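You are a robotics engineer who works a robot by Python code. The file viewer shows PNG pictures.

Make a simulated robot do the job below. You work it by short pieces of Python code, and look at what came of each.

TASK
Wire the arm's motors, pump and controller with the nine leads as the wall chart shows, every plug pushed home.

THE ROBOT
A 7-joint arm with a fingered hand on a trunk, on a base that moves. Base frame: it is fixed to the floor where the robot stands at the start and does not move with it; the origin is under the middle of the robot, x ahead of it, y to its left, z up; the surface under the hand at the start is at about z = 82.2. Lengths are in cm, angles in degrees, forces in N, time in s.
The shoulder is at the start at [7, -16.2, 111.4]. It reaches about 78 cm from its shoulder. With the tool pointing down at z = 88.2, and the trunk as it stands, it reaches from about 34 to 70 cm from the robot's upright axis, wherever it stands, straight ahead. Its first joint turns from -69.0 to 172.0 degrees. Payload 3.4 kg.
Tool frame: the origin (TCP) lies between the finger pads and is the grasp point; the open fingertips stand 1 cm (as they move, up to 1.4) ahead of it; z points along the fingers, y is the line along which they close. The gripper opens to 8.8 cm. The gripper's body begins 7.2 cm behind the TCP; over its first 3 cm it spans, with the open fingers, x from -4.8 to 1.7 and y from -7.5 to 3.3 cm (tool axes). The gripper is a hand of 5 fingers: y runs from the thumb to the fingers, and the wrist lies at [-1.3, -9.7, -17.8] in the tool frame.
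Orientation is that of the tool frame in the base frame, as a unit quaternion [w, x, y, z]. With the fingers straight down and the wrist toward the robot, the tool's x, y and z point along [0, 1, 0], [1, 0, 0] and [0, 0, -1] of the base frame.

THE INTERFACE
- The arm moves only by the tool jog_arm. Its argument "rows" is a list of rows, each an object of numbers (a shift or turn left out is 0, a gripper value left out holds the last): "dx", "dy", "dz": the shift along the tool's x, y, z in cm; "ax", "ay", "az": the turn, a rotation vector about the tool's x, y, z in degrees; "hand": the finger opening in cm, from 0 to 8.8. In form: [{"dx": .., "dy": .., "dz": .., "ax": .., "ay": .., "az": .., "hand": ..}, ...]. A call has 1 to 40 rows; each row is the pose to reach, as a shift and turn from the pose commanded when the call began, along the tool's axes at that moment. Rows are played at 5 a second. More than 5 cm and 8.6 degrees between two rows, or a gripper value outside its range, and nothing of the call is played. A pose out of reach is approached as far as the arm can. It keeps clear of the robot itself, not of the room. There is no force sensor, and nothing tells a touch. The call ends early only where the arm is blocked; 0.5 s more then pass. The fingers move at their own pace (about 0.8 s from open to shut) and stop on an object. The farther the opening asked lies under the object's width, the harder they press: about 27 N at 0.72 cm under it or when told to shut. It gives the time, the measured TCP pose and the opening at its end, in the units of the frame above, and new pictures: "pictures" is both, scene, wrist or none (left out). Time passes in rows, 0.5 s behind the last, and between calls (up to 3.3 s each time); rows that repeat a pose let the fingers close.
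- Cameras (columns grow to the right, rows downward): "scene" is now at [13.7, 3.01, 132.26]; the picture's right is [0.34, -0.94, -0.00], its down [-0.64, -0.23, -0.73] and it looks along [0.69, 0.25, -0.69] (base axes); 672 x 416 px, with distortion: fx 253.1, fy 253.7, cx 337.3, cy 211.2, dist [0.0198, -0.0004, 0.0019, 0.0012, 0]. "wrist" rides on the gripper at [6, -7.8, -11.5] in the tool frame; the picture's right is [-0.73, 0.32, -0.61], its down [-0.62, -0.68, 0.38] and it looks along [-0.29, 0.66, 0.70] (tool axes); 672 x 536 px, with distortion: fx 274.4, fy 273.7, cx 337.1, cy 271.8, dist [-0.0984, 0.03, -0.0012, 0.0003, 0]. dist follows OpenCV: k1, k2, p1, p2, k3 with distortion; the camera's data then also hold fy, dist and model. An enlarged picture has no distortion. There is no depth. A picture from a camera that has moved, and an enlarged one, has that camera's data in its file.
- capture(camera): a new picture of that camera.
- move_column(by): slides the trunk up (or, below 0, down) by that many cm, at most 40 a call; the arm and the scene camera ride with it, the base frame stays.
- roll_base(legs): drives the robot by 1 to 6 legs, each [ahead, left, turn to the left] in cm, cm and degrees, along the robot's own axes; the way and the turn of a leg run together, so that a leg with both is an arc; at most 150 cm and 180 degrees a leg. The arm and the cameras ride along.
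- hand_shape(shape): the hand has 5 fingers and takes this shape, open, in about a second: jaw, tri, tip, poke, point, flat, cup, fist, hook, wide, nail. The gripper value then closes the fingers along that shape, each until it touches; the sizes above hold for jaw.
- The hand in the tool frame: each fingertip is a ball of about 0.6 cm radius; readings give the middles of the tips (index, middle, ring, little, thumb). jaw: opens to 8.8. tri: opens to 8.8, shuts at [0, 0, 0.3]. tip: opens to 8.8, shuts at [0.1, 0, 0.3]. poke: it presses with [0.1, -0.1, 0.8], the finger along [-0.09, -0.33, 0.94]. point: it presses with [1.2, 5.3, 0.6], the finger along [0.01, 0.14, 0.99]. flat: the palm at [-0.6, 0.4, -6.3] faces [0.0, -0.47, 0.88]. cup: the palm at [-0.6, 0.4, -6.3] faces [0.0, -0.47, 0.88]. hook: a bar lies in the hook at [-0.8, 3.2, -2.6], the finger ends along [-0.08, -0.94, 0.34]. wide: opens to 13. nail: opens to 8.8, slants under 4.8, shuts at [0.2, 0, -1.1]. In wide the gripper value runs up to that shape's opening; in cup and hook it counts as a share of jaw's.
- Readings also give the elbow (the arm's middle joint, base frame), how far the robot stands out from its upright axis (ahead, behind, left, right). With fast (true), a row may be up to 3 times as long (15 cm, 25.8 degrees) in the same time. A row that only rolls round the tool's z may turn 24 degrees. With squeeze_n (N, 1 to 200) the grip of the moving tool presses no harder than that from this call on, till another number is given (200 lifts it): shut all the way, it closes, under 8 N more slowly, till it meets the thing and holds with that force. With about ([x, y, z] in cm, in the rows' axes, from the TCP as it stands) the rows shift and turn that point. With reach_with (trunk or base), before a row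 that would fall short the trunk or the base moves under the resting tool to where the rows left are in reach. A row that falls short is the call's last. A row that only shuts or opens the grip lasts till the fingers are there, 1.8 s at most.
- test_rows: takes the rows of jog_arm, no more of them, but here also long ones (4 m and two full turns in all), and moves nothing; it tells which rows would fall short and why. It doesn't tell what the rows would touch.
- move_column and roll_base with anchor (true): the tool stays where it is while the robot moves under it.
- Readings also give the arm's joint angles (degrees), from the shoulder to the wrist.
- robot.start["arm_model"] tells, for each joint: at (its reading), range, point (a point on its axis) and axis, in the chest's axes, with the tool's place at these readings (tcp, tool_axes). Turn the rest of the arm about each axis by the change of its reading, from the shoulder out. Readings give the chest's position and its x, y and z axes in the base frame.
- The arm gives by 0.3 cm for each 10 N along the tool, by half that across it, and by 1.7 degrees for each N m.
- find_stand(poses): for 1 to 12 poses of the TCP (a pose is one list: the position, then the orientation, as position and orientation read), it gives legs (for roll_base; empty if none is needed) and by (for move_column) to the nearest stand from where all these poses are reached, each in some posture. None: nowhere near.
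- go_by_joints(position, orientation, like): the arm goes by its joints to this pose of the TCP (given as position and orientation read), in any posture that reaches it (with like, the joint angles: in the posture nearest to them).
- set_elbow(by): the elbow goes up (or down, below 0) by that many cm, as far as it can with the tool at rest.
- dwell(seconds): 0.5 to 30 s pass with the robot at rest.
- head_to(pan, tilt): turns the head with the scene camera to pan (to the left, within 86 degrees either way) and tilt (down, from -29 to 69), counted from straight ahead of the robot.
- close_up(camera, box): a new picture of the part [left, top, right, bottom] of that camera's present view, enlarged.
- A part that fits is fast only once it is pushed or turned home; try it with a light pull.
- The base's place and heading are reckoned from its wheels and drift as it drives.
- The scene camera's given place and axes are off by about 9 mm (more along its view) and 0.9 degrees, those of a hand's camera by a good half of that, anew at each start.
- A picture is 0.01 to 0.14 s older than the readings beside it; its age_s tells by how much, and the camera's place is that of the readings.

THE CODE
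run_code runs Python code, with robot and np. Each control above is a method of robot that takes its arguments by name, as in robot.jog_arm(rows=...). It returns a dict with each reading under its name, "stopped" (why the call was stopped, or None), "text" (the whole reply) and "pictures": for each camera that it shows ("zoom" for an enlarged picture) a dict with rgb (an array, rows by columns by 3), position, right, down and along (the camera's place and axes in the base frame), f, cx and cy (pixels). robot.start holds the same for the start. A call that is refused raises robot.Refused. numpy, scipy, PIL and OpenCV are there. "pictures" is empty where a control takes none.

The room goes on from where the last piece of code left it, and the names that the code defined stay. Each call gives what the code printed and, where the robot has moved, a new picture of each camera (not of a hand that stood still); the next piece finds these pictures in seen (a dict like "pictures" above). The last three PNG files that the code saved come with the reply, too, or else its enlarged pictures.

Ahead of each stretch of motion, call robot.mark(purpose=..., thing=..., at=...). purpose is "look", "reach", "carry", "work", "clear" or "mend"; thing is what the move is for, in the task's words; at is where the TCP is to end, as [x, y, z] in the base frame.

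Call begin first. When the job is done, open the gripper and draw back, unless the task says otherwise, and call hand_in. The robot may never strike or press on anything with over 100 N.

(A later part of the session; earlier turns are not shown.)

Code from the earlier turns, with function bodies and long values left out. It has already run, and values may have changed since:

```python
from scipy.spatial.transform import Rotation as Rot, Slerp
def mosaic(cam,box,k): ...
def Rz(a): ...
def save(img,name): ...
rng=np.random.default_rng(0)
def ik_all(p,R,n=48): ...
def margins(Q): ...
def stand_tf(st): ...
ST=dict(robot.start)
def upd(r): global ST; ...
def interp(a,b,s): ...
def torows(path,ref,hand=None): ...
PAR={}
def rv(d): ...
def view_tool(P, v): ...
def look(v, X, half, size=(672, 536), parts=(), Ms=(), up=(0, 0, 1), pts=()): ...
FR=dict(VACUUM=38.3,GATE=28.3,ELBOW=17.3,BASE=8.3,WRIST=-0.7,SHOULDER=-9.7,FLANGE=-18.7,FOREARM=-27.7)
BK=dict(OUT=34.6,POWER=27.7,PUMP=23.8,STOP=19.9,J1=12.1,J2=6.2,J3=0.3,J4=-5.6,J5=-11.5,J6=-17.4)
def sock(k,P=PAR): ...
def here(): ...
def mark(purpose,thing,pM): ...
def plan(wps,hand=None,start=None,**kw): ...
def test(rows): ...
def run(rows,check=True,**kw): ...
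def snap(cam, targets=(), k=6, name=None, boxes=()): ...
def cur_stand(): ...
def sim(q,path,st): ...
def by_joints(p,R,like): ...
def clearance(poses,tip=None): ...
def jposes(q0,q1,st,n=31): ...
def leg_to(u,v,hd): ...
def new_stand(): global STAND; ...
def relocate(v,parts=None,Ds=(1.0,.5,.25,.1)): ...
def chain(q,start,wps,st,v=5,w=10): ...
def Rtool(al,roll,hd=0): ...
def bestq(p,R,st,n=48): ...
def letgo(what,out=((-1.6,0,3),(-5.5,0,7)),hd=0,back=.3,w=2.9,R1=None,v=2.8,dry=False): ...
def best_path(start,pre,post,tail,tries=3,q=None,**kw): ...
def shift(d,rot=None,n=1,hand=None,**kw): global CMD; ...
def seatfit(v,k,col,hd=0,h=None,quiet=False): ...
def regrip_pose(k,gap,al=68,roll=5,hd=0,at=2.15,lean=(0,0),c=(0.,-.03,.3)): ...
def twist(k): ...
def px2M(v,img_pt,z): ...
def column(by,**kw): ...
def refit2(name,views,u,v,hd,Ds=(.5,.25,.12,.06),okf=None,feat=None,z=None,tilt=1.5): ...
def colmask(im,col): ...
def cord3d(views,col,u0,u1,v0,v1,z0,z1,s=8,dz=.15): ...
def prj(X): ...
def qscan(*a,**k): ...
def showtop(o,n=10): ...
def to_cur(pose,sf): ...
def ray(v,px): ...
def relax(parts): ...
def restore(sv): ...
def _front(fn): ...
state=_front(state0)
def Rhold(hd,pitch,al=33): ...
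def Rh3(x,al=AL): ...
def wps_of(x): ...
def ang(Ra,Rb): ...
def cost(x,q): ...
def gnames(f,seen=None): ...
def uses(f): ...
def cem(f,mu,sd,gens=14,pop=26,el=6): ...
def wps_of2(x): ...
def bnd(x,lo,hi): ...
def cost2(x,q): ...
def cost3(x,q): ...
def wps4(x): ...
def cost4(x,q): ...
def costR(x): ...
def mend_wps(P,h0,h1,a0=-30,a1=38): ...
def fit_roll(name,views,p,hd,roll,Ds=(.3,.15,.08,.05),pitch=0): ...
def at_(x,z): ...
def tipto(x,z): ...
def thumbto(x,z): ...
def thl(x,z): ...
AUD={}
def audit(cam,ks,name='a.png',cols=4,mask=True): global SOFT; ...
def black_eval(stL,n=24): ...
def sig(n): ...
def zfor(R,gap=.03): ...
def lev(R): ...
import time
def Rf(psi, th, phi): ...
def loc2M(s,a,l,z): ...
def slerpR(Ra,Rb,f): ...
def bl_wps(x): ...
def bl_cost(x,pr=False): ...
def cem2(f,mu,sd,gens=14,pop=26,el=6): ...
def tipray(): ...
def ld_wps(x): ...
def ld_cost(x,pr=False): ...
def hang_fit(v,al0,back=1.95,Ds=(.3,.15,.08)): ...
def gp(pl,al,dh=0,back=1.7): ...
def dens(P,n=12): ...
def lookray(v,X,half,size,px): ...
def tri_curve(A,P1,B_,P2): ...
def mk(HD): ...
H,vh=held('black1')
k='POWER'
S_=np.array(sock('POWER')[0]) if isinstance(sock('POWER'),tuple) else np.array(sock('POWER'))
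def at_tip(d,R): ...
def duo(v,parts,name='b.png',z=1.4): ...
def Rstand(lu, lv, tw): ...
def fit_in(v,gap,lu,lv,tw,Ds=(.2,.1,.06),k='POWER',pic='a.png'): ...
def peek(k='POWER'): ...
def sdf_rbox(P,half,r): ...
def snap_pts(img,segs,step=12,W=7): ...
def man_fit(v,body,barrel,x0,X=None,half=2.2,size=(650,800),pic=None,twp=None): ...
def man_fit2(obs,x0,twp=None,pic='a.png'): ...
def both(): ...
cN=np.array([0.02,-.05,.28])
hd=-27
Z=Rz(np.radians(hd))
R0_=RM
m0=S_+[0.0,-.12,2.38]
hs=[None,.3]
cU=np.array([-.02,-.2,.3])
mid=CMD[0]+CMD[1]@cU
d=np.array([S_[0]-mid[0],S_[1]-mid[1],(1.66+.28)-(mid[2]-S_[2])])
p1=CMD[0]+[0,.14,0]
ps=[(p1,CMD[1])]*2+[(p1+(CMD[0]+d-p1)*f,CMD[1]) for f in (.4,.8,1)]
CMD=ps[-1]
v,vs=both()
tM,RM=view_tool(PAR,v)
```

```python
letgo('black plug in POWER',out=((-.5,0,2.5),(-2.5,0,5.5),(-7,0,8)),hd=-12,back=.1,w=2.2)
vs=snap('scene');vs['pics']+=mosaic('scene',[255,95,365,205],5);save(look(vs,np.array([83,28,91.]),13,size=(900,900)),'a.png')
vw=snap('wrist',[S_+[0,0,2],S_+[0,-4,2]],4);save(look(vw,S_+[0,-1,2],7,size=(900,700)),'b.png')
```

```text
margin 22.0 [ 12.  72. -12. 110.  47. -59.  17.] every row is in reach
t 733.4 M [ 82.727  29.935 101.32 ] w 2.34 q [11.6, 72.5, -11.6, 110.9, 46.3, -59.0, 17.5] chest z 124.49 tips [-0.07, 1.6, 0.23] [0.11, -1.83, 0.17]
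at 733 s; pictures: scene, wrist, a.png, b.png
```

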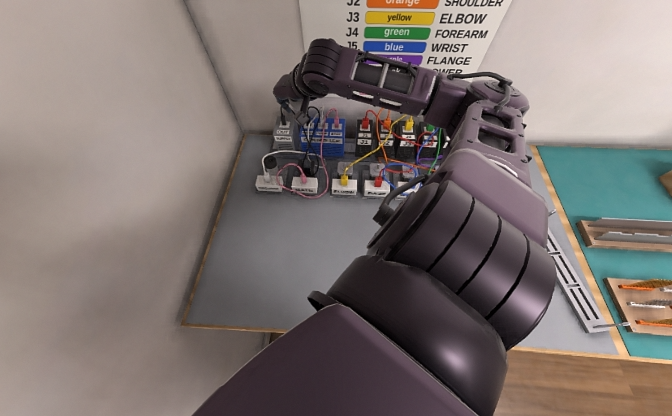

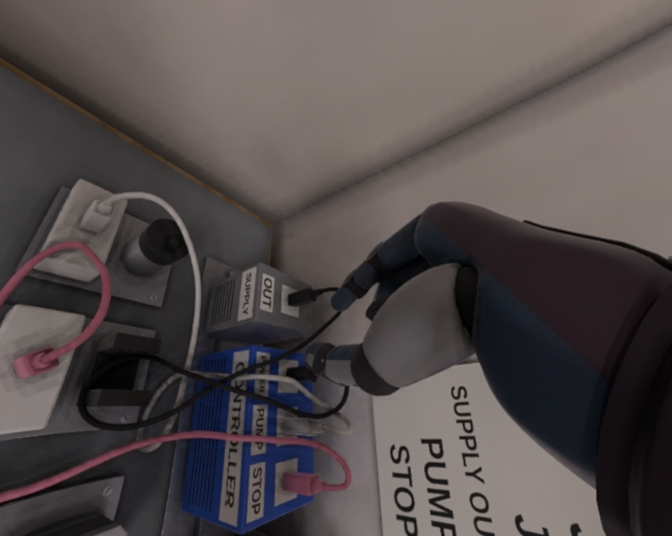

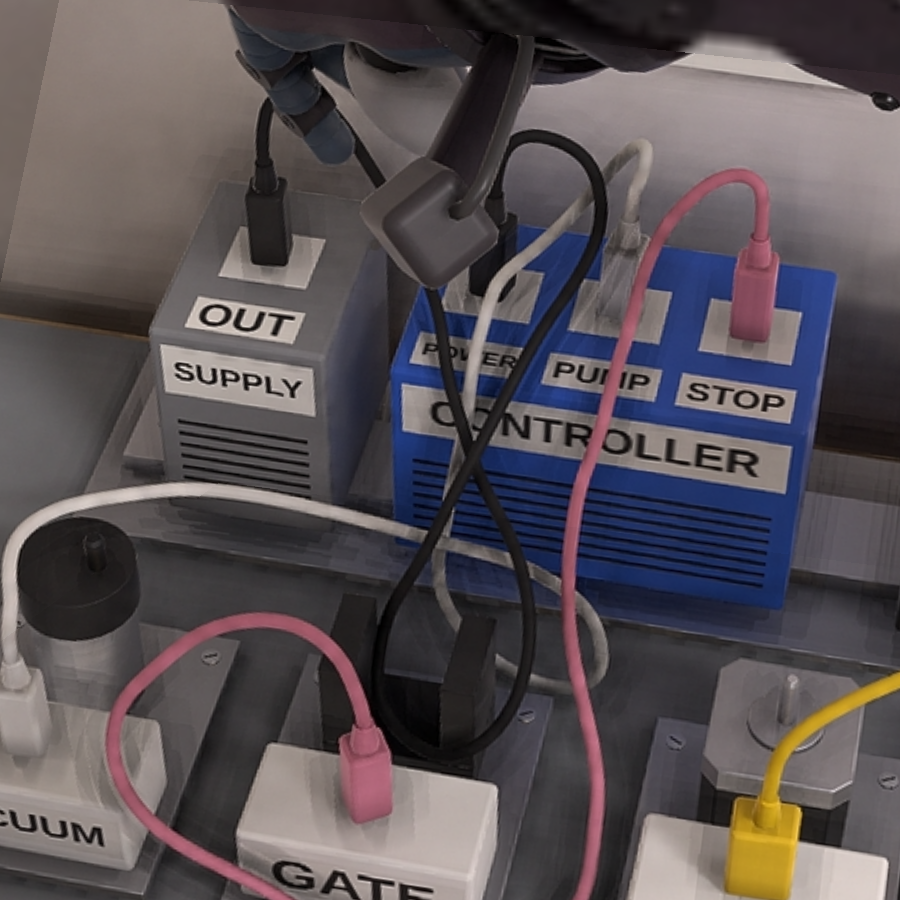

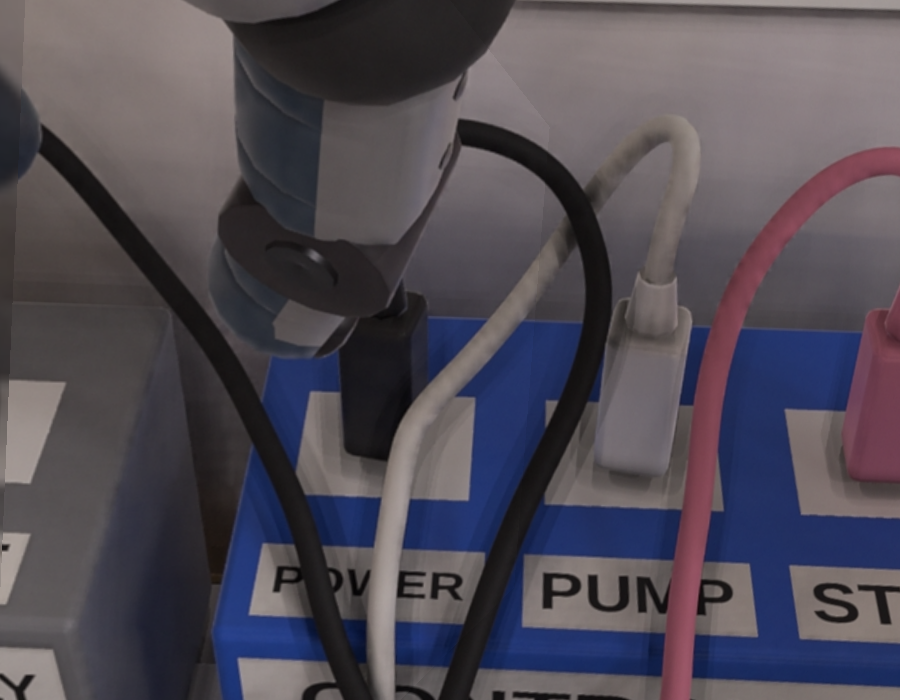

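```python
seatfit(vw,'POWER','black',80);print(twist('POWER'))
audit('wrist',['POWER','PUMP','OUT','STOP','GATE','VACUUM'],name='a.png',cols=3,mask=False)
KS=list(FR)+list(BK);SK=np.array([sock(k_) for k_ in KS]);print(KS)
HM=vw['pics'][0];camT=np.array([6,-7.8,-11.5]);Rc=np.array([[-.73,.32,-.61],[-.62,-.68,.38],[-.29,.66,.70]])
def vis(p,R,Xs):
    o=p+R@camT;d=(Xs-o)@R@Rc.T;x=d[:,0]/d[:,2];y=d[:,1]/d[:,2];r2=x*x+y*y;f=1-.0984*r2+.03*r2*r2;px=337+274*x*f;py=272+274*y*f
    ok=(d[:,2]>3)&(px>25)&(px<650)&(py>20)&(py<516)&(r2<2.4)
    hand=(px>285)&(py>np.interp(px,[285,330,420,672],[300,255,185,235]))&(py<np.interp(px,[285,380,480,600,672],[390,415,400,540,540]))
    return ok&~hand,o,px,py
q=np.array(ST['joint angles'],float);s=here();cs=cur_stand();cand=[]
for u in (54,60):
  for vv_ in (-5,5,15):
    for HD_ in (-60,-45,-30,-15,0):
      for al in (10,25):
        for ro in (-30,0,30):
          R=Rtool(al,ro,HD_);p=np.array([u,vv_,0.]);p[2]=93-(R@camT)[2]
          ok,o,px,py=vis(p,R,SK+[0,0,.5])
          if ok.sum()>=12 and p[2]>90:
            Q,qq,ix,ps=chain(q,s,[(np.array([68,22,104.]),slerpR(s[1],R,.4)),(p,R)],cs,v=5,w=10);cand.append((int(ok.sum()),int(qq.min()),u,vv_,HD_,al,ro,o.round().tolist(),[k_ for k_,b_ in zip(KS,ok) if not b_]))
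cand.sort(key=lambda c:-(c[0]+min(c[1],15)*.5))
for c in cand[:12]:print(c)
```

```text
POWER: gap 0.022 off [-0.004  0.054] lean [0.3 0.4] points 38
80.46231610535659
w375_ n 40 med 0.21 in 0.97 vn [ 0.03  -0.044  0.027 -0.024 -0.013 -0.006]
== POWER gap 0.071 centred 0.076 off [0. 0.] lean [0.1 0.4] dist 27 elev 44 n 39
w376_ n 34 med 0.29 in 1.00 vn [ 0.025 -0.033  0.03  -0.021 -0.018 -0.004]
== PUMP gap 0.080 centred 0.057 off [-0.03 -0.02] lean [1.1 0.8] dist 27 elev 44 n 74
w377_ n 56 med 0.28 in 1.00 vn [ 0.033 -0.062  0.026 -0.013 -0.02  -0.027]
== OUT gap 0.012 centred 0.035 off [0.02 0.01] lean [-0.4 -1.1] dist 28 elev 41 n 70
w378_ n 60 med 0.17 in 1.00 vn [ 0.029 -0.024  0.026 -0.023 -0.006  0.009]
== STOP gap 0.038 centred 0.030 off [-0.    0.02] lean [ 0.2 -0.5] dist 27 elev 43 n 72
w379_ n 24 med 0.15 in 0.96 vn [ 0.052 -0.033 -0.011 -0.029 -0.052  0.028]
== GATE gap 0.282 centred 0.028 off [-0.02 -0.04] lean [ 0.4 -0.2] dist 24 elev 81 n 48
w380_ n 37 med 0.41 in 1.00 vn [ 0.044  0.007 -0.063 -0.022 -0.106 -0.029]
== VACUUM gap 0.045 centred 0.048 off [-0.01  0.  ] lean [-0.   0.3] dist 27 elev 62 n 60
['VACUUM', 'GATE', 'ELBOW', 'BASE', 'WRIST', 'SHOULDER', 'FLANGE', 'FOREARM', 'OUT', 'POWER', 'PUMP', 'STOP', 'J1', 'J2', 'J3', 'J4', 'J5', 'J6']
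(15, -12, 60, -5, 0, 25, 30, [47.0, -11.0, 93.0], ['FLANGE', 'FOREARM', 'J6'])
(17, -17, 54, -5, -15, 25, 30, [40.0, -8.0, 93.0], ['FOREARM'])
(17, -17, 54, -5, 0, 10, 0, [42.0, -13.0, 93.0], ['FOREARM'])
(16, -15, 54, -5, 0, 10, 30, [42.0, -10.0, 93.0], ['FLANGE', 'FOREARM'])
(16, -15, 60, -5, -15, 25, 30, [46.0, -8.0, 93.0], ['FLANGE', 'FOREARM'])
(15, -14, 54, -5, 0, 25, 30, [41.0, -11.0, 93.0], ['FLANGE', 'FOREARM', 'J6'])
(16, -16, 60, -5, 0, 10, 0, [48.0, -13.0, 93.0], ['FLANGE', 'FOREARM'])
(15, -14, 60, -5, 0, 10, 30, [48.0, -10.0, 93.0], ['FLANGE', 'FOREARM', 'J6'])
(16, -16, 60, 5, -30, 25, 30, [46.0, 6.0, 93.0], ['FLANGE', 'FOREARM'])
(16, -17, 54, 5, -15, 10, 30, [41.0, 4.0, 93.0], ['FLANGE', 'FOREARM'])
(16, -17, 60, 5, -15, 10, 0, [46.0, 1.0, 93.0], ['FLANGE', 'FOREARM'])
(16, -18, 54, 5, -30, 25, 30, [40.0, 6.0, 93.0], ['FLANGE', 'FOREARM'])
at 733 s; pictures: a.png
```

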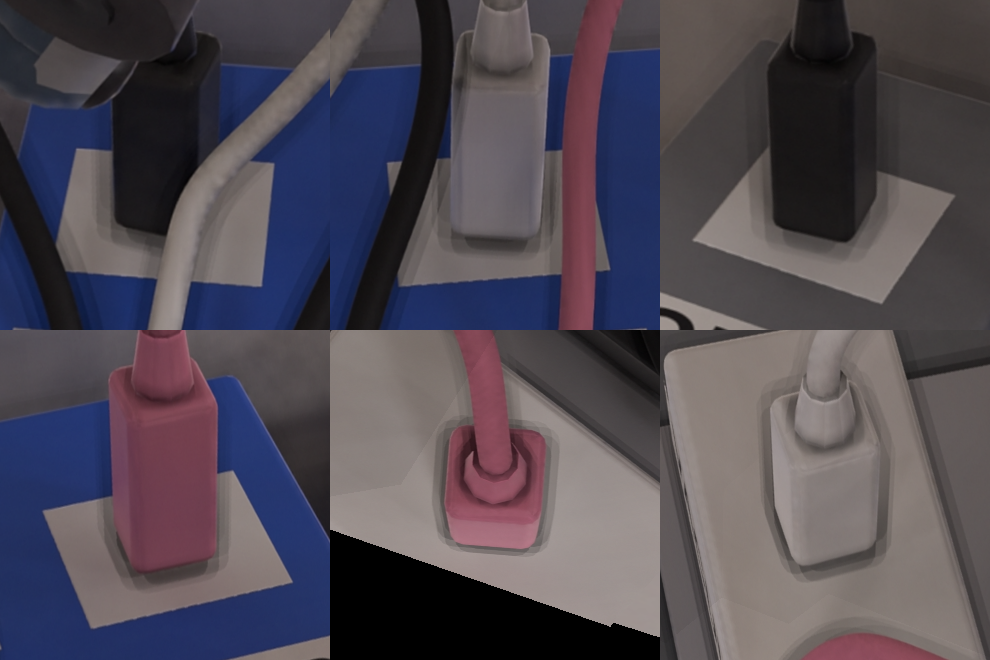

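```python
wt=np.array([{'FOREARM':4,'SHOULDER':4,'POWER':2,'PUMP':1.5,'FLANGE':1.5}.get(k_,.6) for k_ in KS])
def view_score(p,R):
    ok,o,px,py=vis(p,R,SK+[0,0,.5]);ok2=vis(p,R,SK+[0,0,2.8])[0];d=SK-o;dist=np.linalg.norm(d,axis=1);el=np.degrees(np.arcsin(-d[:,2]/dist))
    return (wt*(ok&ok2)*np.clip(1.25-abs(el-6)/28,0,1)*np.clip(45/dist,0,1.15)).sum(),ok&ok2,o
res=[];t=time.time()
for i in range(60000):
    p=np.array([rng.uniform(44,66),rng.uniform(-25,40),rng.uniform(88,104)]);R=Rf(rng.uniform(-70,130),rng.uniform(0,75),rng.uniform(-120,120))
    sc,ok,o=view_score(p,R)
    if sc>11 and o[2]>88:res.append((sc,p,R,ok,o))
res.sort(key=lambda r:-r[0]);print(len(res),time.time()-t)
good=[]
for sc,p,R,ok,o in res[:500]:
    if clearance([(p,R)])[0]<2.5:continue
    for dz in (0,):
        m,q1=bestq(p,R,cs[:3]+(cs[3]+dz,),n=16)
        if m>=10:good.append((sc,m,q1,p,R,ok,o))
for g_ in good[:12]:print(round(g_[0],1),g_[1],g_[2],g_[3].round(),g_[6].round(),g_[4][:,2].round(2),[k_ for k_,b_ in zip(KS,g_[5]) if not b_])
```

```text
5376 48.09917211532593
18.9 12 [-53, -9, 80, 97, 147, -55, -149] [ 64. -18.  97.] [ 49. -19.  93.] [ 0.91 -0.08 -0.4 ] ['VACUUM', 'GATE']
18.6 11 [-53, -12, 79, 102, 138, -51, -133] [ 63. -16.  94.] [ 47. -16.  93.] [ 0.82 -0.05 -0.57] ['VACUUM', 'J5', 'J6']
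18.1 10 [-48, -10, 80, 104, 121, -50, -140] [ 65. -15.  92.] [ 50. -17.  91.] [ 0.84 -0.18 -0.52] ['VACUUM', 'J3', 'J4', 'J5', 'J6']
18.0 12 [-50, -5, 81, 95, -53, 61, 1] [ 65. -17.  93.] [ 52. -24.  91.] [ 0.97 -0.09 -0.21] ['STOP', 'J1', 'J2', 'J3', 'J4']
17.6 11 [-55, -8, 84, 97, -35, 59, 17] [ 64. -19. 100.] [ 50. -23.  95.] [ 0.96 -0.14 -0.25] ['VACUUM']
17.4 11 [-47, -12, 99, 93, 138, -68, -151] [ 59. -23. 100.] [ 45. -25.  95.] [ 0.94 -0.21 -0.27] ['VACUUM', 'GATE']
17.4 10 [-51, -13, 82, 106, 116, -40, -151] [ 64. -20.  94.] [ 49. -21.  92.] [ 0.83 -0.43 -0.37] ['VACUUM', 'GATE', 'J4', 'J5', 'J6']
17.2 11 [-51, -11, 75, 99, 141, -44, -134] [ 64. -16.  91.] [ 49. -15.  90.] [ 0.8  -0.09 -0.6 ] ['VACUUM', 'GATE', 'FLANGE', 'J5', 'J6']
at 733 s; pictures: none, as the robot has not moved
```

```python
import inspect
print(here())
print(KS, SK)
print(cur_stand())
```

```text
(array([ 82.727,  29.935, 101.32 ]), array([[-0.841,  0.453,  0.294],
       [ 0.466,  0.884, -0.03 ],
       [-0.274,  0.112, -0.955]]))
['VACUUM', 'GATE', 'ELBOW', 'BASE', 'WRIST', 'SHOULDER', 'FLANGE', 'FOREARM', 'OUT', 'POWER', 'PUMP', 'STOP', 'J1', 'J2', 'J3', 'J4', 'J5', 'J6'] [[ 73.998  38.304  85.633]
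 [ 74.003  28.303  85.633]
 [ 74.003  17.299  85.632]
 [ 73.998   8.295  85.63 ]
 [ 74.     -0.698  85.628]
 [ 73.999  -9.707  85.632]
 [ 74.    -18.703  85.633]
 [ 73.999 -27.703  85.633]
 [ 89.797  35.301  91.234]
 [ 89.797  28.302  91.23 ]
 [ 89.797  24.302  91.228]
 [ 89.799  20.301  91.228]
 [ 89.798  12.3    91.23 ]
 [ 89.8     6.3    91.23 ]
 [ 89.797   0.302  91.23 ]
 [ 89.796  -5.699  91.229]
 [ 89.796 -11.699  91.228]
 [ 89.796 -17.699  91.228]]
(np.float64(22.45199371434354), np.float64(12.683502791203617), np.float64(55.18860056213366), np.float64(124.49))
at 733 s; pictures: none, as the robot has not moved
```

```python
v=snap('scene');print(v.keys());
from PIL import Image
save(v['pics'][0]['rgb'] if isinstance(v['pics'][0],dict) else v['pics'][0],'s.png')
w=robot.capture(camera='wrist');save(w['pictures']['wrist']['rgb'],'w.png')
print(AUD)
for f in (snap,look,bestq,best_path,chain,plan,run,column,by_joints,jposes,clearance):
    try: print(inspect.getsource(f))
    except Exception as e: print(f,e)
```

```text
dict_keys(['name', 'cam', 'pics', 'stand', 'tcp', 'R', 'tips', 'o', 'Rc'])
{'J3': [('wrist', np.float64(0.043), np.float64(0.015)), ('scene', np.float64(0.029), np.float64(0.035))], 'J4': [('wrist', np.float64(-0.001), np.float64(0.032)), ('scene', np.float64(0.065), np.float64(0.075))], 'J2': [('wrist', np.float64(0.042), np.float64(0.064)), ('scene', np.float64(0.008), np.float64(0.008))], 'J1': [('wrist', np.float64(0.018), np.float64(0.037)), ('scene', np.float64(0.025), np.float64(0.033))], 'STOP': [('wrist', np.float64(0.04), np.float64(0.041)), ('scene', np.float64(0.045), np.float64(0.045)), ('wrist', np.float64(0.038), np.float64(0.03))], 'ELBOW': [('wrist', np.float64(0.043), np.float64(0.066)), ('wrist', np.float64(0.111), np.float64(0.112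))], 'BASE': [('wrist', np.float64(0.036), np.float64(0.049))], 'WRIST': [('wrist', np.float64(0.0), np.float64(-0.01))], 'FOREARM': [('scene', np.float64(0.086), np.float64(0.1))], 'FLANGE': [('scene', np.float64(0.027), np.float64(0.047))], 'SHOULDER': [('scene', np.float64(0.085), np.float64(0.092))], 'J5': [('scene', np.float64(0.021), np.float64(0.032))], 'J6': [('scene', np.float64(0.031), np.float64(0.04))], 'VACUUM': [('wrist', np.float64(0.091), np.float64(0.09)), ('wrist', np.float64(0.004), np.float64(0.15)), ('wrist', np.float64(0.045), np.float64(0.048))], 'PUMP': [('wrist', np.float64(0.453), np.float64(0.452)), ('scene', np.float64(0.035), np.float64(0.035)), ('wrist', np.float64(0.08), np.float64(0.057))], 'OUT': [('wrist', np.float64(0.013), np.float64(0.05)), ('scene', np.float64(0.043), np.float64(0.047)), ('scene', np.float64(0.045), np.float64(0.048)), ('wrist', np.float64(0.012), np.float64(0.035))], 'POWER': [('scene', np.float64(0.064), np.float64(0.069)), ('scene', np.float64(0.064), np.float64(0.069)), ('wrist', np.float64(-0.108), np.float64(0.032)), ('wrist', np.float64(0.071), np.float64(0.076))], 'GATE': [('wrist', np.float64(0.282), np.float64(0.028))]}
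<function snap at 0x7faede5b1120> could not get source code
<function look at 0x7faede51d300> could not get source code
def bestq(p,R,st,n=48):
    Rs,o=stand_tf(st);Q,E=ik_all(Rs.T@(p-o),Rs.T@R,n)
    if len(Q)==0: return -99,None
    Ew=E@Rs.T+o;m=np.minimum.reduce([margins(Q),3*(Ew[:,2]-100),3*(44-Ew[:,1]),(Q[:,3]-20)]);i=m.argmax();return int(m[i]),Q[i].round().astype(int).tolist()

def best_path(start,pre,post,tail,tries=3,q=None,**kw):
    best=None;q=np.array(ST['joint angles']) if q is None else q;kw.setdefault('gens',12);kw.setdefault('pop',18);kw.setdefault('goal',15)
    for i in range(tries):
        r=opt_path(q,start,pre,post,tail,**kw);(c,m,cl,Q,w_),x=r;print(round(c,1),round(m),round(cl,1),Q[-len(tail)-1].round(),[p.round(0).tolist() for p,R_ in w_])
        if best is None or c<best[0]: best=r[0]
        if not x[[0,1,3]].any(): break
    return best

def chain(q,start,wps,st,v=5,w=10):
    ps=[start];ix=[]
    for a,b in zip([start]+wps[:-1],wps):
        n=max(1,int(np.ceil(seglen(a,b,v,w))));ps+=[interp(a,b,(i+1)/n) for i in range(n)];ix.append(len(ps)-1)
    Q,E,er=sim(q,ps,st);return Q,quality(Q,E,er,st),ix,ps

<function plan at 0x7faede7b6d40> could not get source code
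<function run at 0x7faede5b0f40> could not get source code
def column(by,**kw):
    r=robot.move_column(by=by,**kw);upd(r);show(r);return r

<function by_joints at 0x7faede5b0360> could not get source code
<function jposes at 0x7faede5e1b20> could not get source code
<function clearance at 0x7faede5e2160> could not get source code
at 733 s; pictures: s.png, w.png
```

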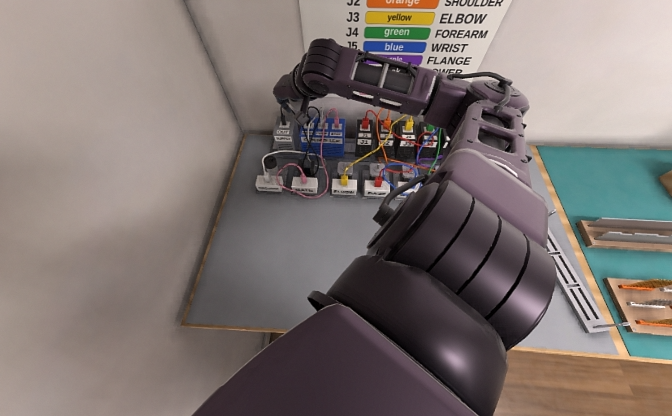

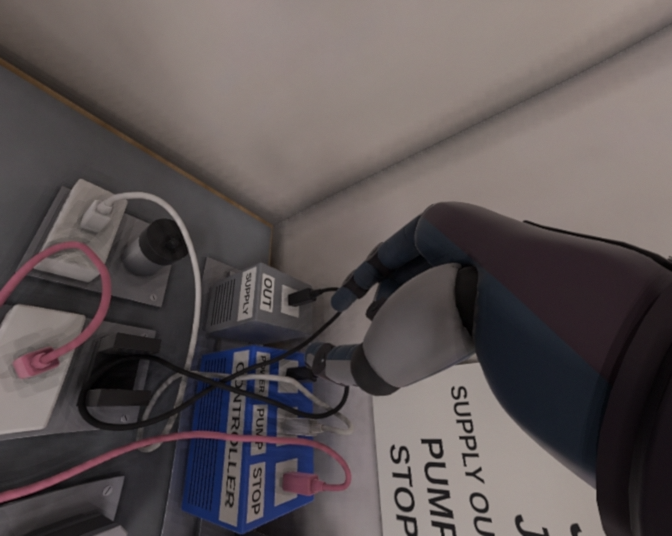

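```python
import time
t0=time.time()
rg=np.random.default_rng(5)
iS,iF=KS.index('SHOULDER'),KS.index('FOREARM')
cands=[]
for i in range(30000):
    p=np.array([rg.uniform(48,67),rg.uniform(-20,20),rg.uniform(87.5,97)])
    R=Rf(rg.uniform(-70,50),rg.uniform(15,70),rg.uniform(-30,100))
    o=p+R@camT
    if o[2]<89: continue
    s,ok,o=view_score(p,R)
    if ok[iS] and ok[iF]: cands.append((s,p,R,ok,o))
cands.sort(key=lambda c:-c[0]);print(len(cands),time.time()-t0,[round(c[0],1) for c in cands[:600:50]])
st0=cur_stand()
res=[]
for zc in (124.5,114,105):
    st=(st0[0],st0[1],st0[2],zc);out=[]
    for s,p,R,ok,o in cands[:900]:
        Rs,oo=stand_tf(st);Q,E=ik_all(Rs.T@(p-oo),Rs.T@R,36)
        if len(Q)==0: continue
        Ew=E@Rs.T+oo;m=np.minimum.reduce([margins(Q),3*(Ew[:,2]-95),3*(44-Ew[:,1]),(Q[:,3]-20)])
        dq=np.abs(Q-np.array(ST['joint angles'])).max(1)
        j=(np.minimum(m,20)-dq*.08).argmax()
        out.append((s+min(m[j],20)*.4-dq[j]*.03,s,m[j],Q[j].round(),p,R,o))
    out.sort(key=lambda c:-c[0]);res.append(out)
    print(zc)
    for c in out[:5]: print('  ',round(c[1],1),round(c[2]),c[3],c[4].round(),c[5][:,2].round(2),c[6].round())
print(time.time()-t0)
```

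```text
4064 21.38663649559021 [np.float64(20.8), np.float64(19.3), np.float64(18.8), np.float64(18.5), np.float64(18.3), np.float64(18.1), np.float64(17.9), np.float64(17.6), np.float64(17.4), np.float64(17.3), np.float64(17.1), np.float64(16.8)]
124.5
   20.0 15 [-50.  -8.  80.  89. -26.  58.  37.] [ 64. -19.  95.] [ 0.9  -0.02 -0.43] [ 49. -19.  91.]
   20.1 15 [ -43.   -8.    6.  129.   71.   66. -100.] [63.  8. 97.] [ 0.79 -0.49 -0.36] [52. 18. 92.]
   17.2 20 [-46.  -0.  81.  82. -44.  56.  73.] [ 66. -18.  90.] [ 0.69  0.2  -0.69] [ 51. -18.  91.]
   20.4 12 [-49. -11.  83.  98. -44.  58.  23.] [ 63. -16.  95.] [ 0.93 -0.13 -0.35] [ 49. -20.  91.]
   19.3 15 [-50.  -8.  76.  84. -18.  65.  55.] [ 62. -17.  94.] [ 0.86  0.26 -0.45] [ 47. -16.  92.]
114
   20.0 7 [-59. -10.  86. 106. -26.  49.  52.] [ 64. -19.  95.] [ 0.9  -0.02 -0.43] [ 49. -19.  91.]
   20.4 6 [-56. -12.  91. 114. -45.  53.  42.] [ 63. -16.  95.] [ 0.93 -0.13 -0.35] [ 49. -20.  91.]
   20.0 6 [-56. -14.  91. 116. -41.  48.  49.] [ 63. -16.  96.] [ 0.91 -0.14 -0.38] [ 49. -17.  92.]
   20.1 5 [-57. -14.  82. 112. -18.  44.  38.] [ 64. -16.  95.] [ 0.95 -0.08 -0.32] [ 50. -15.  89.]
   19.8 7 [-56. -15.  97. 110. -35.  59.  53.] [ 60. -18.  97.] [ 0.91 -0.07 -0.4 ] [ 45. -20.  93.]
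105
   20.4 -3 [-69. -10.  96. 120. -36.  47.  50.] [ 63. -16.  95.] [ 0.93 -0.13 -0.35] [ 49. -20.  91.]
   20.0 -3 [-69. -12.  96. 123. -33.  41.  58.] [ 63. -16.  96.] [ 0.91 -0.14 -0.38] [ 49. -17.  92.]
   19.8 -3 [-69. -21.  93. 126. -23.  36.  62.] [ 60. -17.  95.] [ 0.89 -0.14 -0.44] [ 45. -15.  92.]
   20.1 -5 [-71. -13.  85. 121.  -4.  35.  40.] [ 64. -16.  95.] [ 0.95 -0.08 -0.32] [ 50. -15.  89.]
   19.7 -4 [-70. -18.  88. 120. -14.  46.  60.] [ 59. -15.  94.] [ 0.9   0.08 -0.43] [ 45. -15.  90.]
24.688518047332764
at 733 s; pictures: none, as the robot has not moved
```

```python
t0=time.time()
q=np.array(ST['joint angles']);h=here();st=cur_stand()
pool=[c for c in res[0] if c[2]>=8][:60]
out=[]
for c in pool:
    p,R=c[4],c[5]
    Rm=slerpR(h[1],R,.3)
    wps=[(np.array([68,20,104.]),Rm),(p+[-1,3,4],slerpR(h[1],R,.9)),(p,R)]
    Q,ql,ix,ps=chain(q,h,wps,st)
    out.append((ql,c[1],Q[-1].round(),p,R,c[6],wps))
    if time.time()-t0>100: break
print(len(out),type(out[0][0]),out[0][0])
out.sort(key=lambda c:-np.min(c[0]))
for c in out[:12]: print(np.round(np.min(c[0])),round(c[1],1),c[2],c[3].round(),c[4][:,2].round(2),c[5].round())
```

```text
60 <class 'numpy.ndarray'> [ 22.185  19.622   7.445  -3.67  -13.671 -14.748 -12.495  -9.812 -13.136 -13.972 -13.186 -11.419  -9.065  -4.577  -0.143]
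-12.0 18.1 [-61.   2.  50.  86.  19.  59.  34.] [ 65. -14.  94.] [ 0.87  0.32 -0.38] [ 50. -13.  91.]
-13.0 17.5 [-63.   2.  50.  91.  13.  44.  23.] [ 66. -14.  91.] [ 0.81  0.13 -0.57] [ 51. -13.  90.]
-13.0 18.6 [-57.  -2.  57.  81.  10.  65.  30.] [ 63. -17.  93.] [ 0.92  0.18 -0.34] [ 48. -15.  89.]
-14.0 16.9 [-66.  11.  46.  74.  19.  63.  24.] [ 66. -18.  91.] [ 0.84  0.21 -0.51] [ 51. -18.  89.]
-14.0 17.2 [-69.   0.  49. 106.  10.  21.  15.] [ 66. -13.  90.] [ 0.7  -0.06 -0.72] [ 51. -11.  91.]
-14.0 19.2 [-65.  10.  50.  74.  14.  64.  18.] [ 66. -19.  93.] [ 0.88  0.14 -0.45] [ 51. -20.  89.]
-14.0 18.1 [-63.  -7.  54. 114.   4.  20.  23.] [ 66. -10.  93.] [ 0.77 -0.01 -0.64] [51. -7. 93.]
-14.0 16.3 [ -43.   -9.   14.  124. -107.  -46.  116.] [66. 12. 93.] [ 0.88 -0.01 -0.48] [52. 19. 93.]
-15.0 16.3 [ -46.  -16.   20.  118. -126.  -56.  145.] [63.  6. 94.] [ 0.95 -0.07 -0.3 ] [50. 15. 92.]
-15.0 17.1 [ -43.  -12.   21.  124. -108.  -43.  124.] [67.  8. 93.] [ 0.88 -0.04 -0.47] [54. 16. 93.]
-15.0 19.7 [-67.  -7.  53.  93.   6.  60.  14.] [ 59. -15.  94.] [ 0.9   0.08 -0.43] [ 45. -15.  90.]
-15.0 18.3 [ -50.  -10.   24.  123. -110.  -39.  119.] [66.  5. 92.] [ 0.85 -0.12 -0.51] [52. 11. 90.]
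at 733 s; pictures: none, as the robot has not moved
```

```python
t0=time.time()
q=np.array(ST['joint angles']);h=here();st=cur_stand()
# retract first
for pr,Rr in [((66,18,104),Rtool(74,5,-20)),((62,10,104),Rtool(70,5,-15)),((68,22,104),h[1])]:
    Q,ql,ix,ps=chain(q,h,[(np.array(pr,float),Rr)],st);print(pr,ql.min().round(),Q[-1].round())
def carry(p,R,s0,s1):
    R0,o0=stand_tf(s0);R1,o1=stand_tf(s1);return R1@R0.T@(p-o0)+o1,R1@R0.T@R
for s1 in [(22,0,20),(22,-5,20),(22,-10,25),(22,-12,31),(22,-20,31),(22,-5,10),(22,0,0)]:
    s1=s1+(st[3],)
    print(s1,[bestq(*regrip_pose(k,.05,66,6,hd,2.1),s1) for k in('SHOULDER','FOREARM') for hd in (0,)])
```

```text
(66, 18, 104) -9.0 [-46.  50.  54. 153.  55. -75.   7.]
(62, 10, 104) -13.0 [-64.  25.  74. 157.  72. -64. -22.]
(68, 22, 104) -6.0 [-38.  62.  39. 150.  42. -77.  27.]
(22, 0, 20, np.float64(124.49)) [(42, [60, 74, -97, 102, 114, -12, -81]), (41, [30, 86, -71, 79, -15, 39, 40])]
(22, -5, 20, np.float64(124.49)) [(39, [59, 68, -94, 104, 78, -13, -43]), (50, [27, 84, -65, 88, -25, 30, 51])]
(22, -10, 25, np.float64(124.49)) [(37, [58, 68, -93, 107, 49, -15, -12]), (47, [-11, 85, -28, 96, -30, 22, 58])]
(22, -12, 31, np.float64(124.49)) [(34, [55, 73, -93, 109, 34, -15, 5]), (44, [-18, 95, -35, 99, 24, 19, 12])]
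(22, -20, 31, np.float64(124.49)) [(37, [69, 59, -106, 107, 19, -22, 28]), (37, [-4, 83, -34, 107, 105, -11, -74])]
(22, -5, 10, np.float64(124.49)) [(44, [61, 55, -92, 98, 82, -20, -49]), (47, [53, 72, -85, 85, -40, 33, 64])]
(22, 0, 0, np.float64(124.49)) [(44, [70, 47, -103, 91, 111, -20, -77]), (39, [70, 60, -103, 72, -29, 41, 53])]
at 733 s; pictures: none, as the robot has not moved
```

```python
t0=time.time()
q=np.array(ST['joint angles']);h=here();st=cur_stand()
lift=(np.array([76.5,27.5,106.]),h[1])
Q,ql,ix,ps=chain(q,h,[lift],st);print(ql.round(),Q[-1].round());q1=Q[-1]
iS,iF=KS.index('SHOULDER'),KS.index('FOREARM')
for s1 in [(20,0,20),(20,5,15),(20,8,25)]:
    s1=s1+(st[3],);c0=carry(*lift,st,s1);print(s1,c0[0].round(),c0[1][:,2].round(2))
    sel=[]
    for s,p,R,ok,o in cands[:2500]:
        ang=np.degrees(Rot.from_matrix(c0[1].T@R).magnitude())
        sel.append((s-ang*.06,s,p,R,o,ang))
    sel.sort(key=lambda c:-c[0]);out=[]
    for c in sel[:25]:
        p,R=c[2],c[3]
        wps=[(p+[0,0,8],slerpR(c0[1],R,.7)),(p,R)]
        Q,ql,ix,ps=chain(q1,c0,wps,s1);out.append((ql.min(),c[1],Q[-1].round(),p,R,c[4],c[5]))
    out.sort(key=lambda c:-min(c[0],20)*.4-c[1])
    for c in out[:5]: print('  ',np.round(c[0]),round(c[1],1),c[2],c[3].round(),c[4][:,2].round(2),c[5].round(),round(c[6]))
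print(time.time()-t0)
```

```text
[22. 22. 15.] [-34.  85.  32. 129.  49. -61.  34.]
(20, 0, 20, np.float64(124.49)) [ 73. -19. 106.] [ 0.22 -0.19 -0.96]
   -2.0 20.0 [-43.  19.  22. 121.  -9.  14.   4.] [ 64. -19.  95.] [ 0.9  -0.02 -0.43] [ 49. -19.  91.] 52
   -5.0 20.1 [-36.   3.  25. 120. -37.  22.  18.] [ 64. -16.  95.] [ 0.95 -0.08 -0.32] [ 50. -15.  89.] 58
   -6.0 20.4 [-46.  28.  17. 128. -32.   1.   1.] [ 63. -16.  95.] [ 0.93 -0.13 -0.35] [ 49. -20.  91.] 62
   -8.0 20.0 [-45.  21.  18. 129. -36.   2.  10.] [ 63. -16.  96.] [ 0.91 -0.14 -0.38] [ 49. -17.  92.] 56
   -7.0 19.4 [-51.  14.  22. 124.  -1.  18.   4.] [ 59. -18.  94.] [ 0.86  0.04 -0.51] [ 44. -17.  91.] 48
(20, 5, 15, np.float64(124.49)) [ 71. -19. 106.] [ 0.21 -0.21 -0.96]
   2.0 20.0 [-44.  29.  21. 116.   5.  19.  -3.] [ 64. -19.  95.] [ 0.9  -0.02 -0.43] [ 49. -19.  91.] 54
   -0.0 20.1 [-37.  15.  23. 116. -19.  23.   8.] [ 64. -16.  95.] [ 0.95 -0.08 -0.32] [ 50. -15.  89.] 59
   -1.0 20.4 [-46.  35.  18. 123. -14.   7. -10.] [ 63. -16.  95.] [ 0.93 -0.13 -0.35] [ 49. -20.  91.] 64
   -3.0 20.0 [-44.  29.  19. 125. -17.   7.  -2.] [ 63. -16.  96.] [ 0.91 -0.14 -0.38] [ 49. -17.  92.] 58
   -2.0 19.4 [-52.  26.  21. 119.  14.  22.  -3.] [ 59. -18.  94.] [ 0.86  0.04 -0.51] [ 44. -17.  91.] 49
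(20, 8, 25, np.float64(124.49)) [ 74.  -6. 106.] [ 0.24 -0.17 -0.96]
   1.0 20.1 [-50.  20.  30. 112.  13.  30. -14.] [ 64. -16.  95.] [ 0.95 -0.08 -0.32] [ 50. -15.  89.] 57
   -1.0 20.0 [-59.  27.  31. 121.  19.  18. -30.] [ 63. -16.  96.] [ 0.91 -0.14 -0.38] [ 49. -17.  92.] 54
   -5.0 20.4 [-62.  33.  30. 119.  19.  19. -37.] [ 63. -16.  95.] [ 0.93 -0.13 -0.35] [ 49. -20.  91.] 59
   -4.0 19.8 [-59.  16.  31. 122.  20.  22. -21.] [ 60. -17.  95.] [ 0.89 -0.14 -0.44] [ 45. -15.  92.] 49
   -5.0 20.0 [-61.  34.  27. 111.  36.  33. -24.] [ 64. -19.  95.] [ 0.9  -0.02 -0.43] [ 49. -19.  91.] 51
2.0467982292175293
at 733 s; pictures: none, as the robot has not moved
```

```python
t0=time.time()
for s1 in [(14,3,15),(12,3,15),(12,0,18),(10,3,12)]:
    s1=s1+(st[3],);c0=carry(*lift,st,s1);print(s1,c0[0].round(),c0[1][:,2].round(2),[bestq(*regrip_pose(k,.05,66,6,0,2.1),s1)[0] for k in('SHOULDER','FOREARM')])
    sel=[]
    for s,p,R,ok,o in cands[:2500]:
        ang=np.degrees(Rot.from_matrix(c0[1].T@R).magnitude())
        sel.append((s-ang*.06,s,p,R,o,ang))
    sel.sort(key=lambda c:-c[0]);out=[]
    for c in sel[:25]:
        p,R=c[2],c[3]
        Q,E,er=sim(q1,[interp(c0,(p,R),f) for f in np.linspace(0,1,12)],s1)
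        out.append((margins(Q).min(),c[1],Q[-1].round(),p,R,c[4],c[5],E[-1]))
    out.sort(key=lambda c:-min(c[0],20)*.4-c[1])
    for c in out[:4]: print('  ',np.round(c[0]),round(c[1],1),c[2],c[3].round(),c[4][:,2].round(2),c[5].round(),round(c[6]),c[7].round())
print(leg_to(12,3,15))
```

```text
(14, 3, 15, np.float64(124.49)) [ 65. -21. 106.] [ 0.21 -0.21 -0.96] [47, 20]
   11.0 20.0 [-29.  29.  17. 111. -18.  13.  18.] [ 64. -19.  95.] [ 0.9  -0.02 -0.43] [ 49. -19.  91.] 54 [ 19. -29. 100.]
   9.0 20.4 [-32.  41.  10. 118. -39.   0.  17.] [ 63. -16.  95.] [ 0.93 -0.13 -0.35] [ 49. -20.  91.] 64 [ 21. -33. 103.]
   9.0 20.1 [-24.  14.  21. 111. -41.  19.  26.] [ 64. -16.  95.] [ 0.95 -0.08 -0.32] [ 50. -15.  89.] 59 [ 18. -21.  96.]
   9.0 20.0 [-31.  35.  11. 119. -42.  -1.  25.] [ 63. -16.  96.] [ 0.91 -0.14 -0.38] [ 49. -17.  92.] 58 [ 19. -31. 102.]
(12, 3, 15, np.float64(124.49)) [ 63. -21. 106.] [ 0.21 -0.21 -0.96] [46, 3]
   12.0 20.0 [-26.  30.  16. 108. -21.  12.  21.] [ 64. -19.  95.] [ 0.9  -0.02 -0.43] [ 49. -19.  91.] 54 [ 19. -29. 100.]
   11.0 20.4 [-28.  43.   7. 115. -43.  -0.  23.] [ 63. -16.  95.] [ 0.93 -0.13 -0.35] [ 49. -20.  91.] 64 [ 21. -33. 103.]
   10.0 20.1 [-20.  14.  21. 108. -45.  19.  29.] [ 64. -16.  95.] [ 0.95 -0.08 -0.32] [ 50. -15.  89.] 59 [ 18. -21.  96.]
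   10.0 20.0 [-27.  37.   9. 116. -46.  -2.  30.] [ 63. -16.  96.] [ 0.91 -0.14 -0.38] [ 49. -17.  92.] 58 [ 19. -31. 102.]
(12, 0, 18, np.float64(124.49)) [ 64. -21. 106.] [ 0.22 -0.2  -0.96] [46, 22]
   11.0 20.0 [-27.  26.  17. 111. -28.   9.  24.] [ 64. -19.  95.] [ 0.9  -0.02 -0.43] [ 49. -19.  91.] 53 [ 19. -30.  99.]
   10.0 20.4 [-30.  43.   5. 118. -53.  -7.  31.] [ 63. -16.  95.] [ 0.93 -0.13 -0.35] [ 49. -20.  91.] 63 [ 22. -36. 104.]
   9.0 20.1 [-20.   8.  23. 110. -55.  20.  35.] [ 64. -16.  95.] [ 0.95 -0.08 -0.32] [ 50. -15.  89.] 58 [ 18. -21.  95.]
   9.0 20.0 [-29.  37.   6. 119. -57.  -8.  40.] [ 63. -16.  96.] [ 0.91 -0.14 -0.38] [ 49. -17.  92.] 57 [ 21. -34. 102.]
(10, 3, 12, np.float64(124.49)) [ 60. -23. 106.] [ 0.19 -0.22 -0.96] [37, -99]
   13.0 20.0 [-18.  31.  11. 104. -30.  11.  30.] [ 64. -19.  95.] [ 0.9  -0.02 -0.43] [ 49. -19.  91.] 55 [ 18. -29.  99.]
   11.0 20.1 [-12.  11.  21. 104. -62.  24.  42.] [ 64. -16.  95.] [ 0.95 -0.08 -0.32] [ 50. -15.  89.] 60 [ 18. -19.  94.]
   11.0 19.4 [-27.  28.  13. 111. -17.   9.  26.] [ 59. -18.  94.] [ 0.86  0.04 -0.51] [ 44. -17.  91.] 50 [ 14. -28.  99.]
   9.0 19.8 [-25.  26.  10. 117. -56.  -1.  47.] [ 60. -17.  95.] [ 0.89 -0.14 -0.44] [ 45. -15.  92.] 52 [ 14. -27.  98.]
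[-14.22575273444556, -2.4015932529016384, -40.18860056213367]
at 733 s; pictures: none, as the robot has not moved
```

```python
s1=(15,0,17,st[3])
sw=[carry(*lift,st,tuple(np.array(st)*(1-f)+np.array(s1)*f)) for f in np.linspace(0,1,15)]
print(clearance([interp(h,lift,f) for f in np.linspace(.3,1,5)]),clearance(sw),[p.round().tolist() for p,_ in sw[::3]])
rows=plan([lift],v=3,w=7)
print(len(rows),test(rows))
mark('clear','black lead at POWER',lift[0]);run(rows)
w=snap('wrist');save(w['pics'][0]['rgb'],'w.png')
```

```text
[11.769 12.588 13.407 12.226 13.045] [13.045 15.045 15.045 15.045 16.337 14.545 14.545 14.545 14.545 12.471 13.045 14.337 13.337 20.637 21.345] [[76.0, 28.0, 106.0], [76.0, 17.0, 106.0], [75.0, 6.0, 106.0], [73.0, -4.0, 106.0], [70.0, -15.0, 106.0]]
5 every row is in reach
t 735.0 M [ 76.709  27.439 105.93 ] w 2.34 q [-15.1, 80.0, 17.0, 128.6, 49.2, -65.7, 28.4] chest z 124.33 tips [-0.07, 1.6, 0.23] [0.11, -1.83, 0.17]
at 735 s; pictures: scene, wrist, w.png
```

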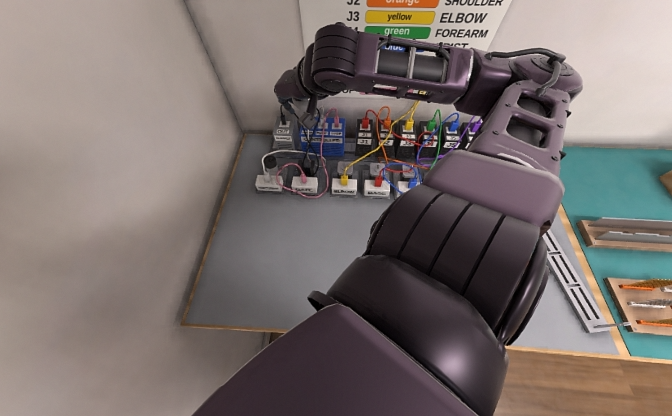

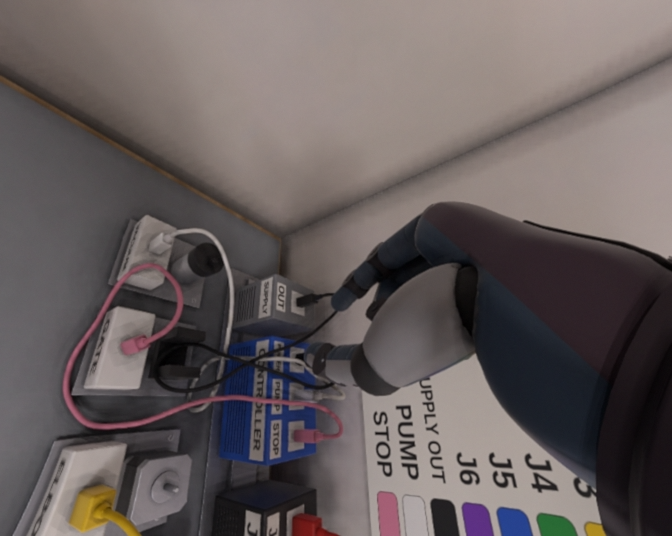

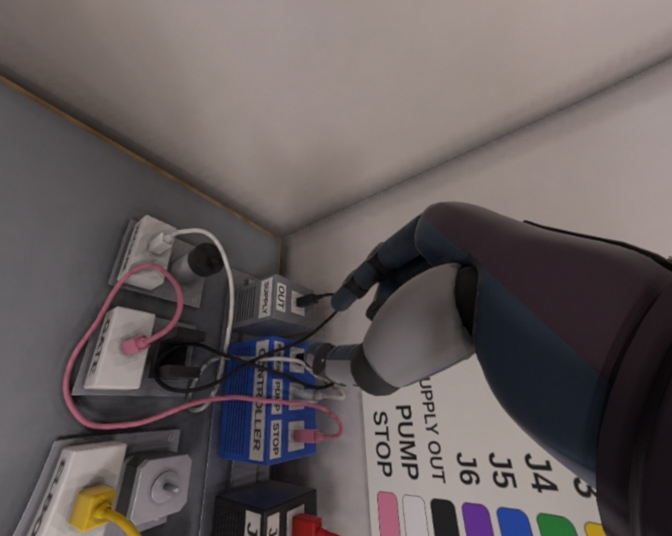

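```python
print(ST.get('elbow'))
mark('clear','wired board: draw back over the open mat',sw[-1][0])
r=robot.roll_base(legs=[leg_to(15,0,17)]);upd(r);new_stand();print(r['stopped'],cur_stand(),here()[0])
r=robot.head_to(pan=-17,tilt=48);upd(r)
```

```text
[65.28, 12.77, 119.09]
None (np.float64(15.000956106809415), np.float64(-0.7413301154329536), np.float64(16.88860056213366), np.float64(124.32)) [ 66.675 -23.01  105.98 ]
at 739 s; pictures: scene, wrist
```

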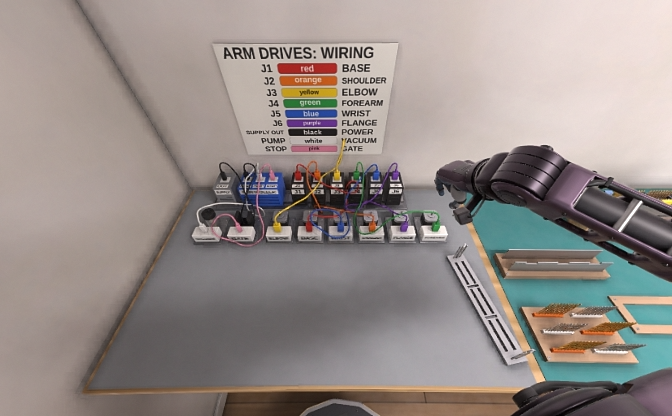

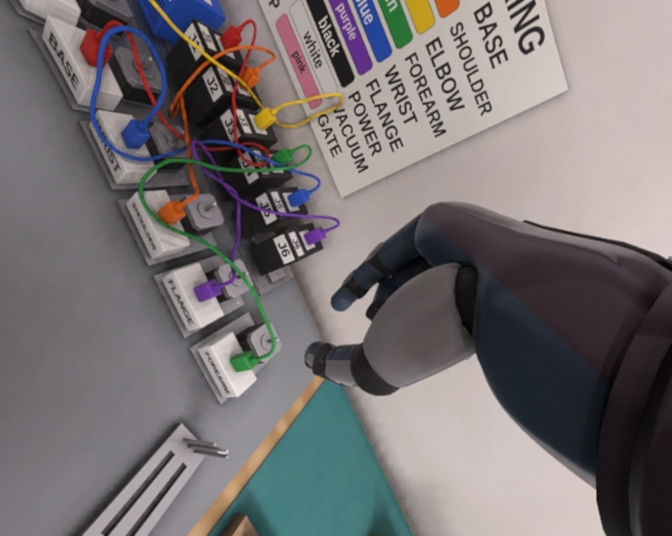

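```python
vs=snap('scene');vs['pics']+=mosaic('scene',[180,140,460,255],5);relocate(vs);print(cur_stand(),here()[0])
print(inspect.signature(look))
ims=[np.array(look(vs,np.array([80,30,88.]),14,(700,600))),np.array(look(vs,np.array([80,5,88.]),14,(700,600))),np.array(look(vs,np.array([80,-18,88.]),14,(700,600)))]
for i,im in enumerate(ims): save(im,'o%d.png'%i)
```

```text
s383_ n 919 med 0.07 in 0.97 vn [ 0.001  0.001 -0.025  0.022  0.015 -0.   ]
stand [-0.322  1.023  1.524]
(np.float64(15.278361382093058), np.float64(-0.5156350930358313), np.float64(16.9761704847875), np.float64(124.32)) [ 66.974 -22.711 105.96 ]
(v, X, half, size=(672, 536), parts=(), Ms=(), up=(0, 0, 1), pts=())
at 739 s; pictures: o0.png, o1.png, o2.png
```

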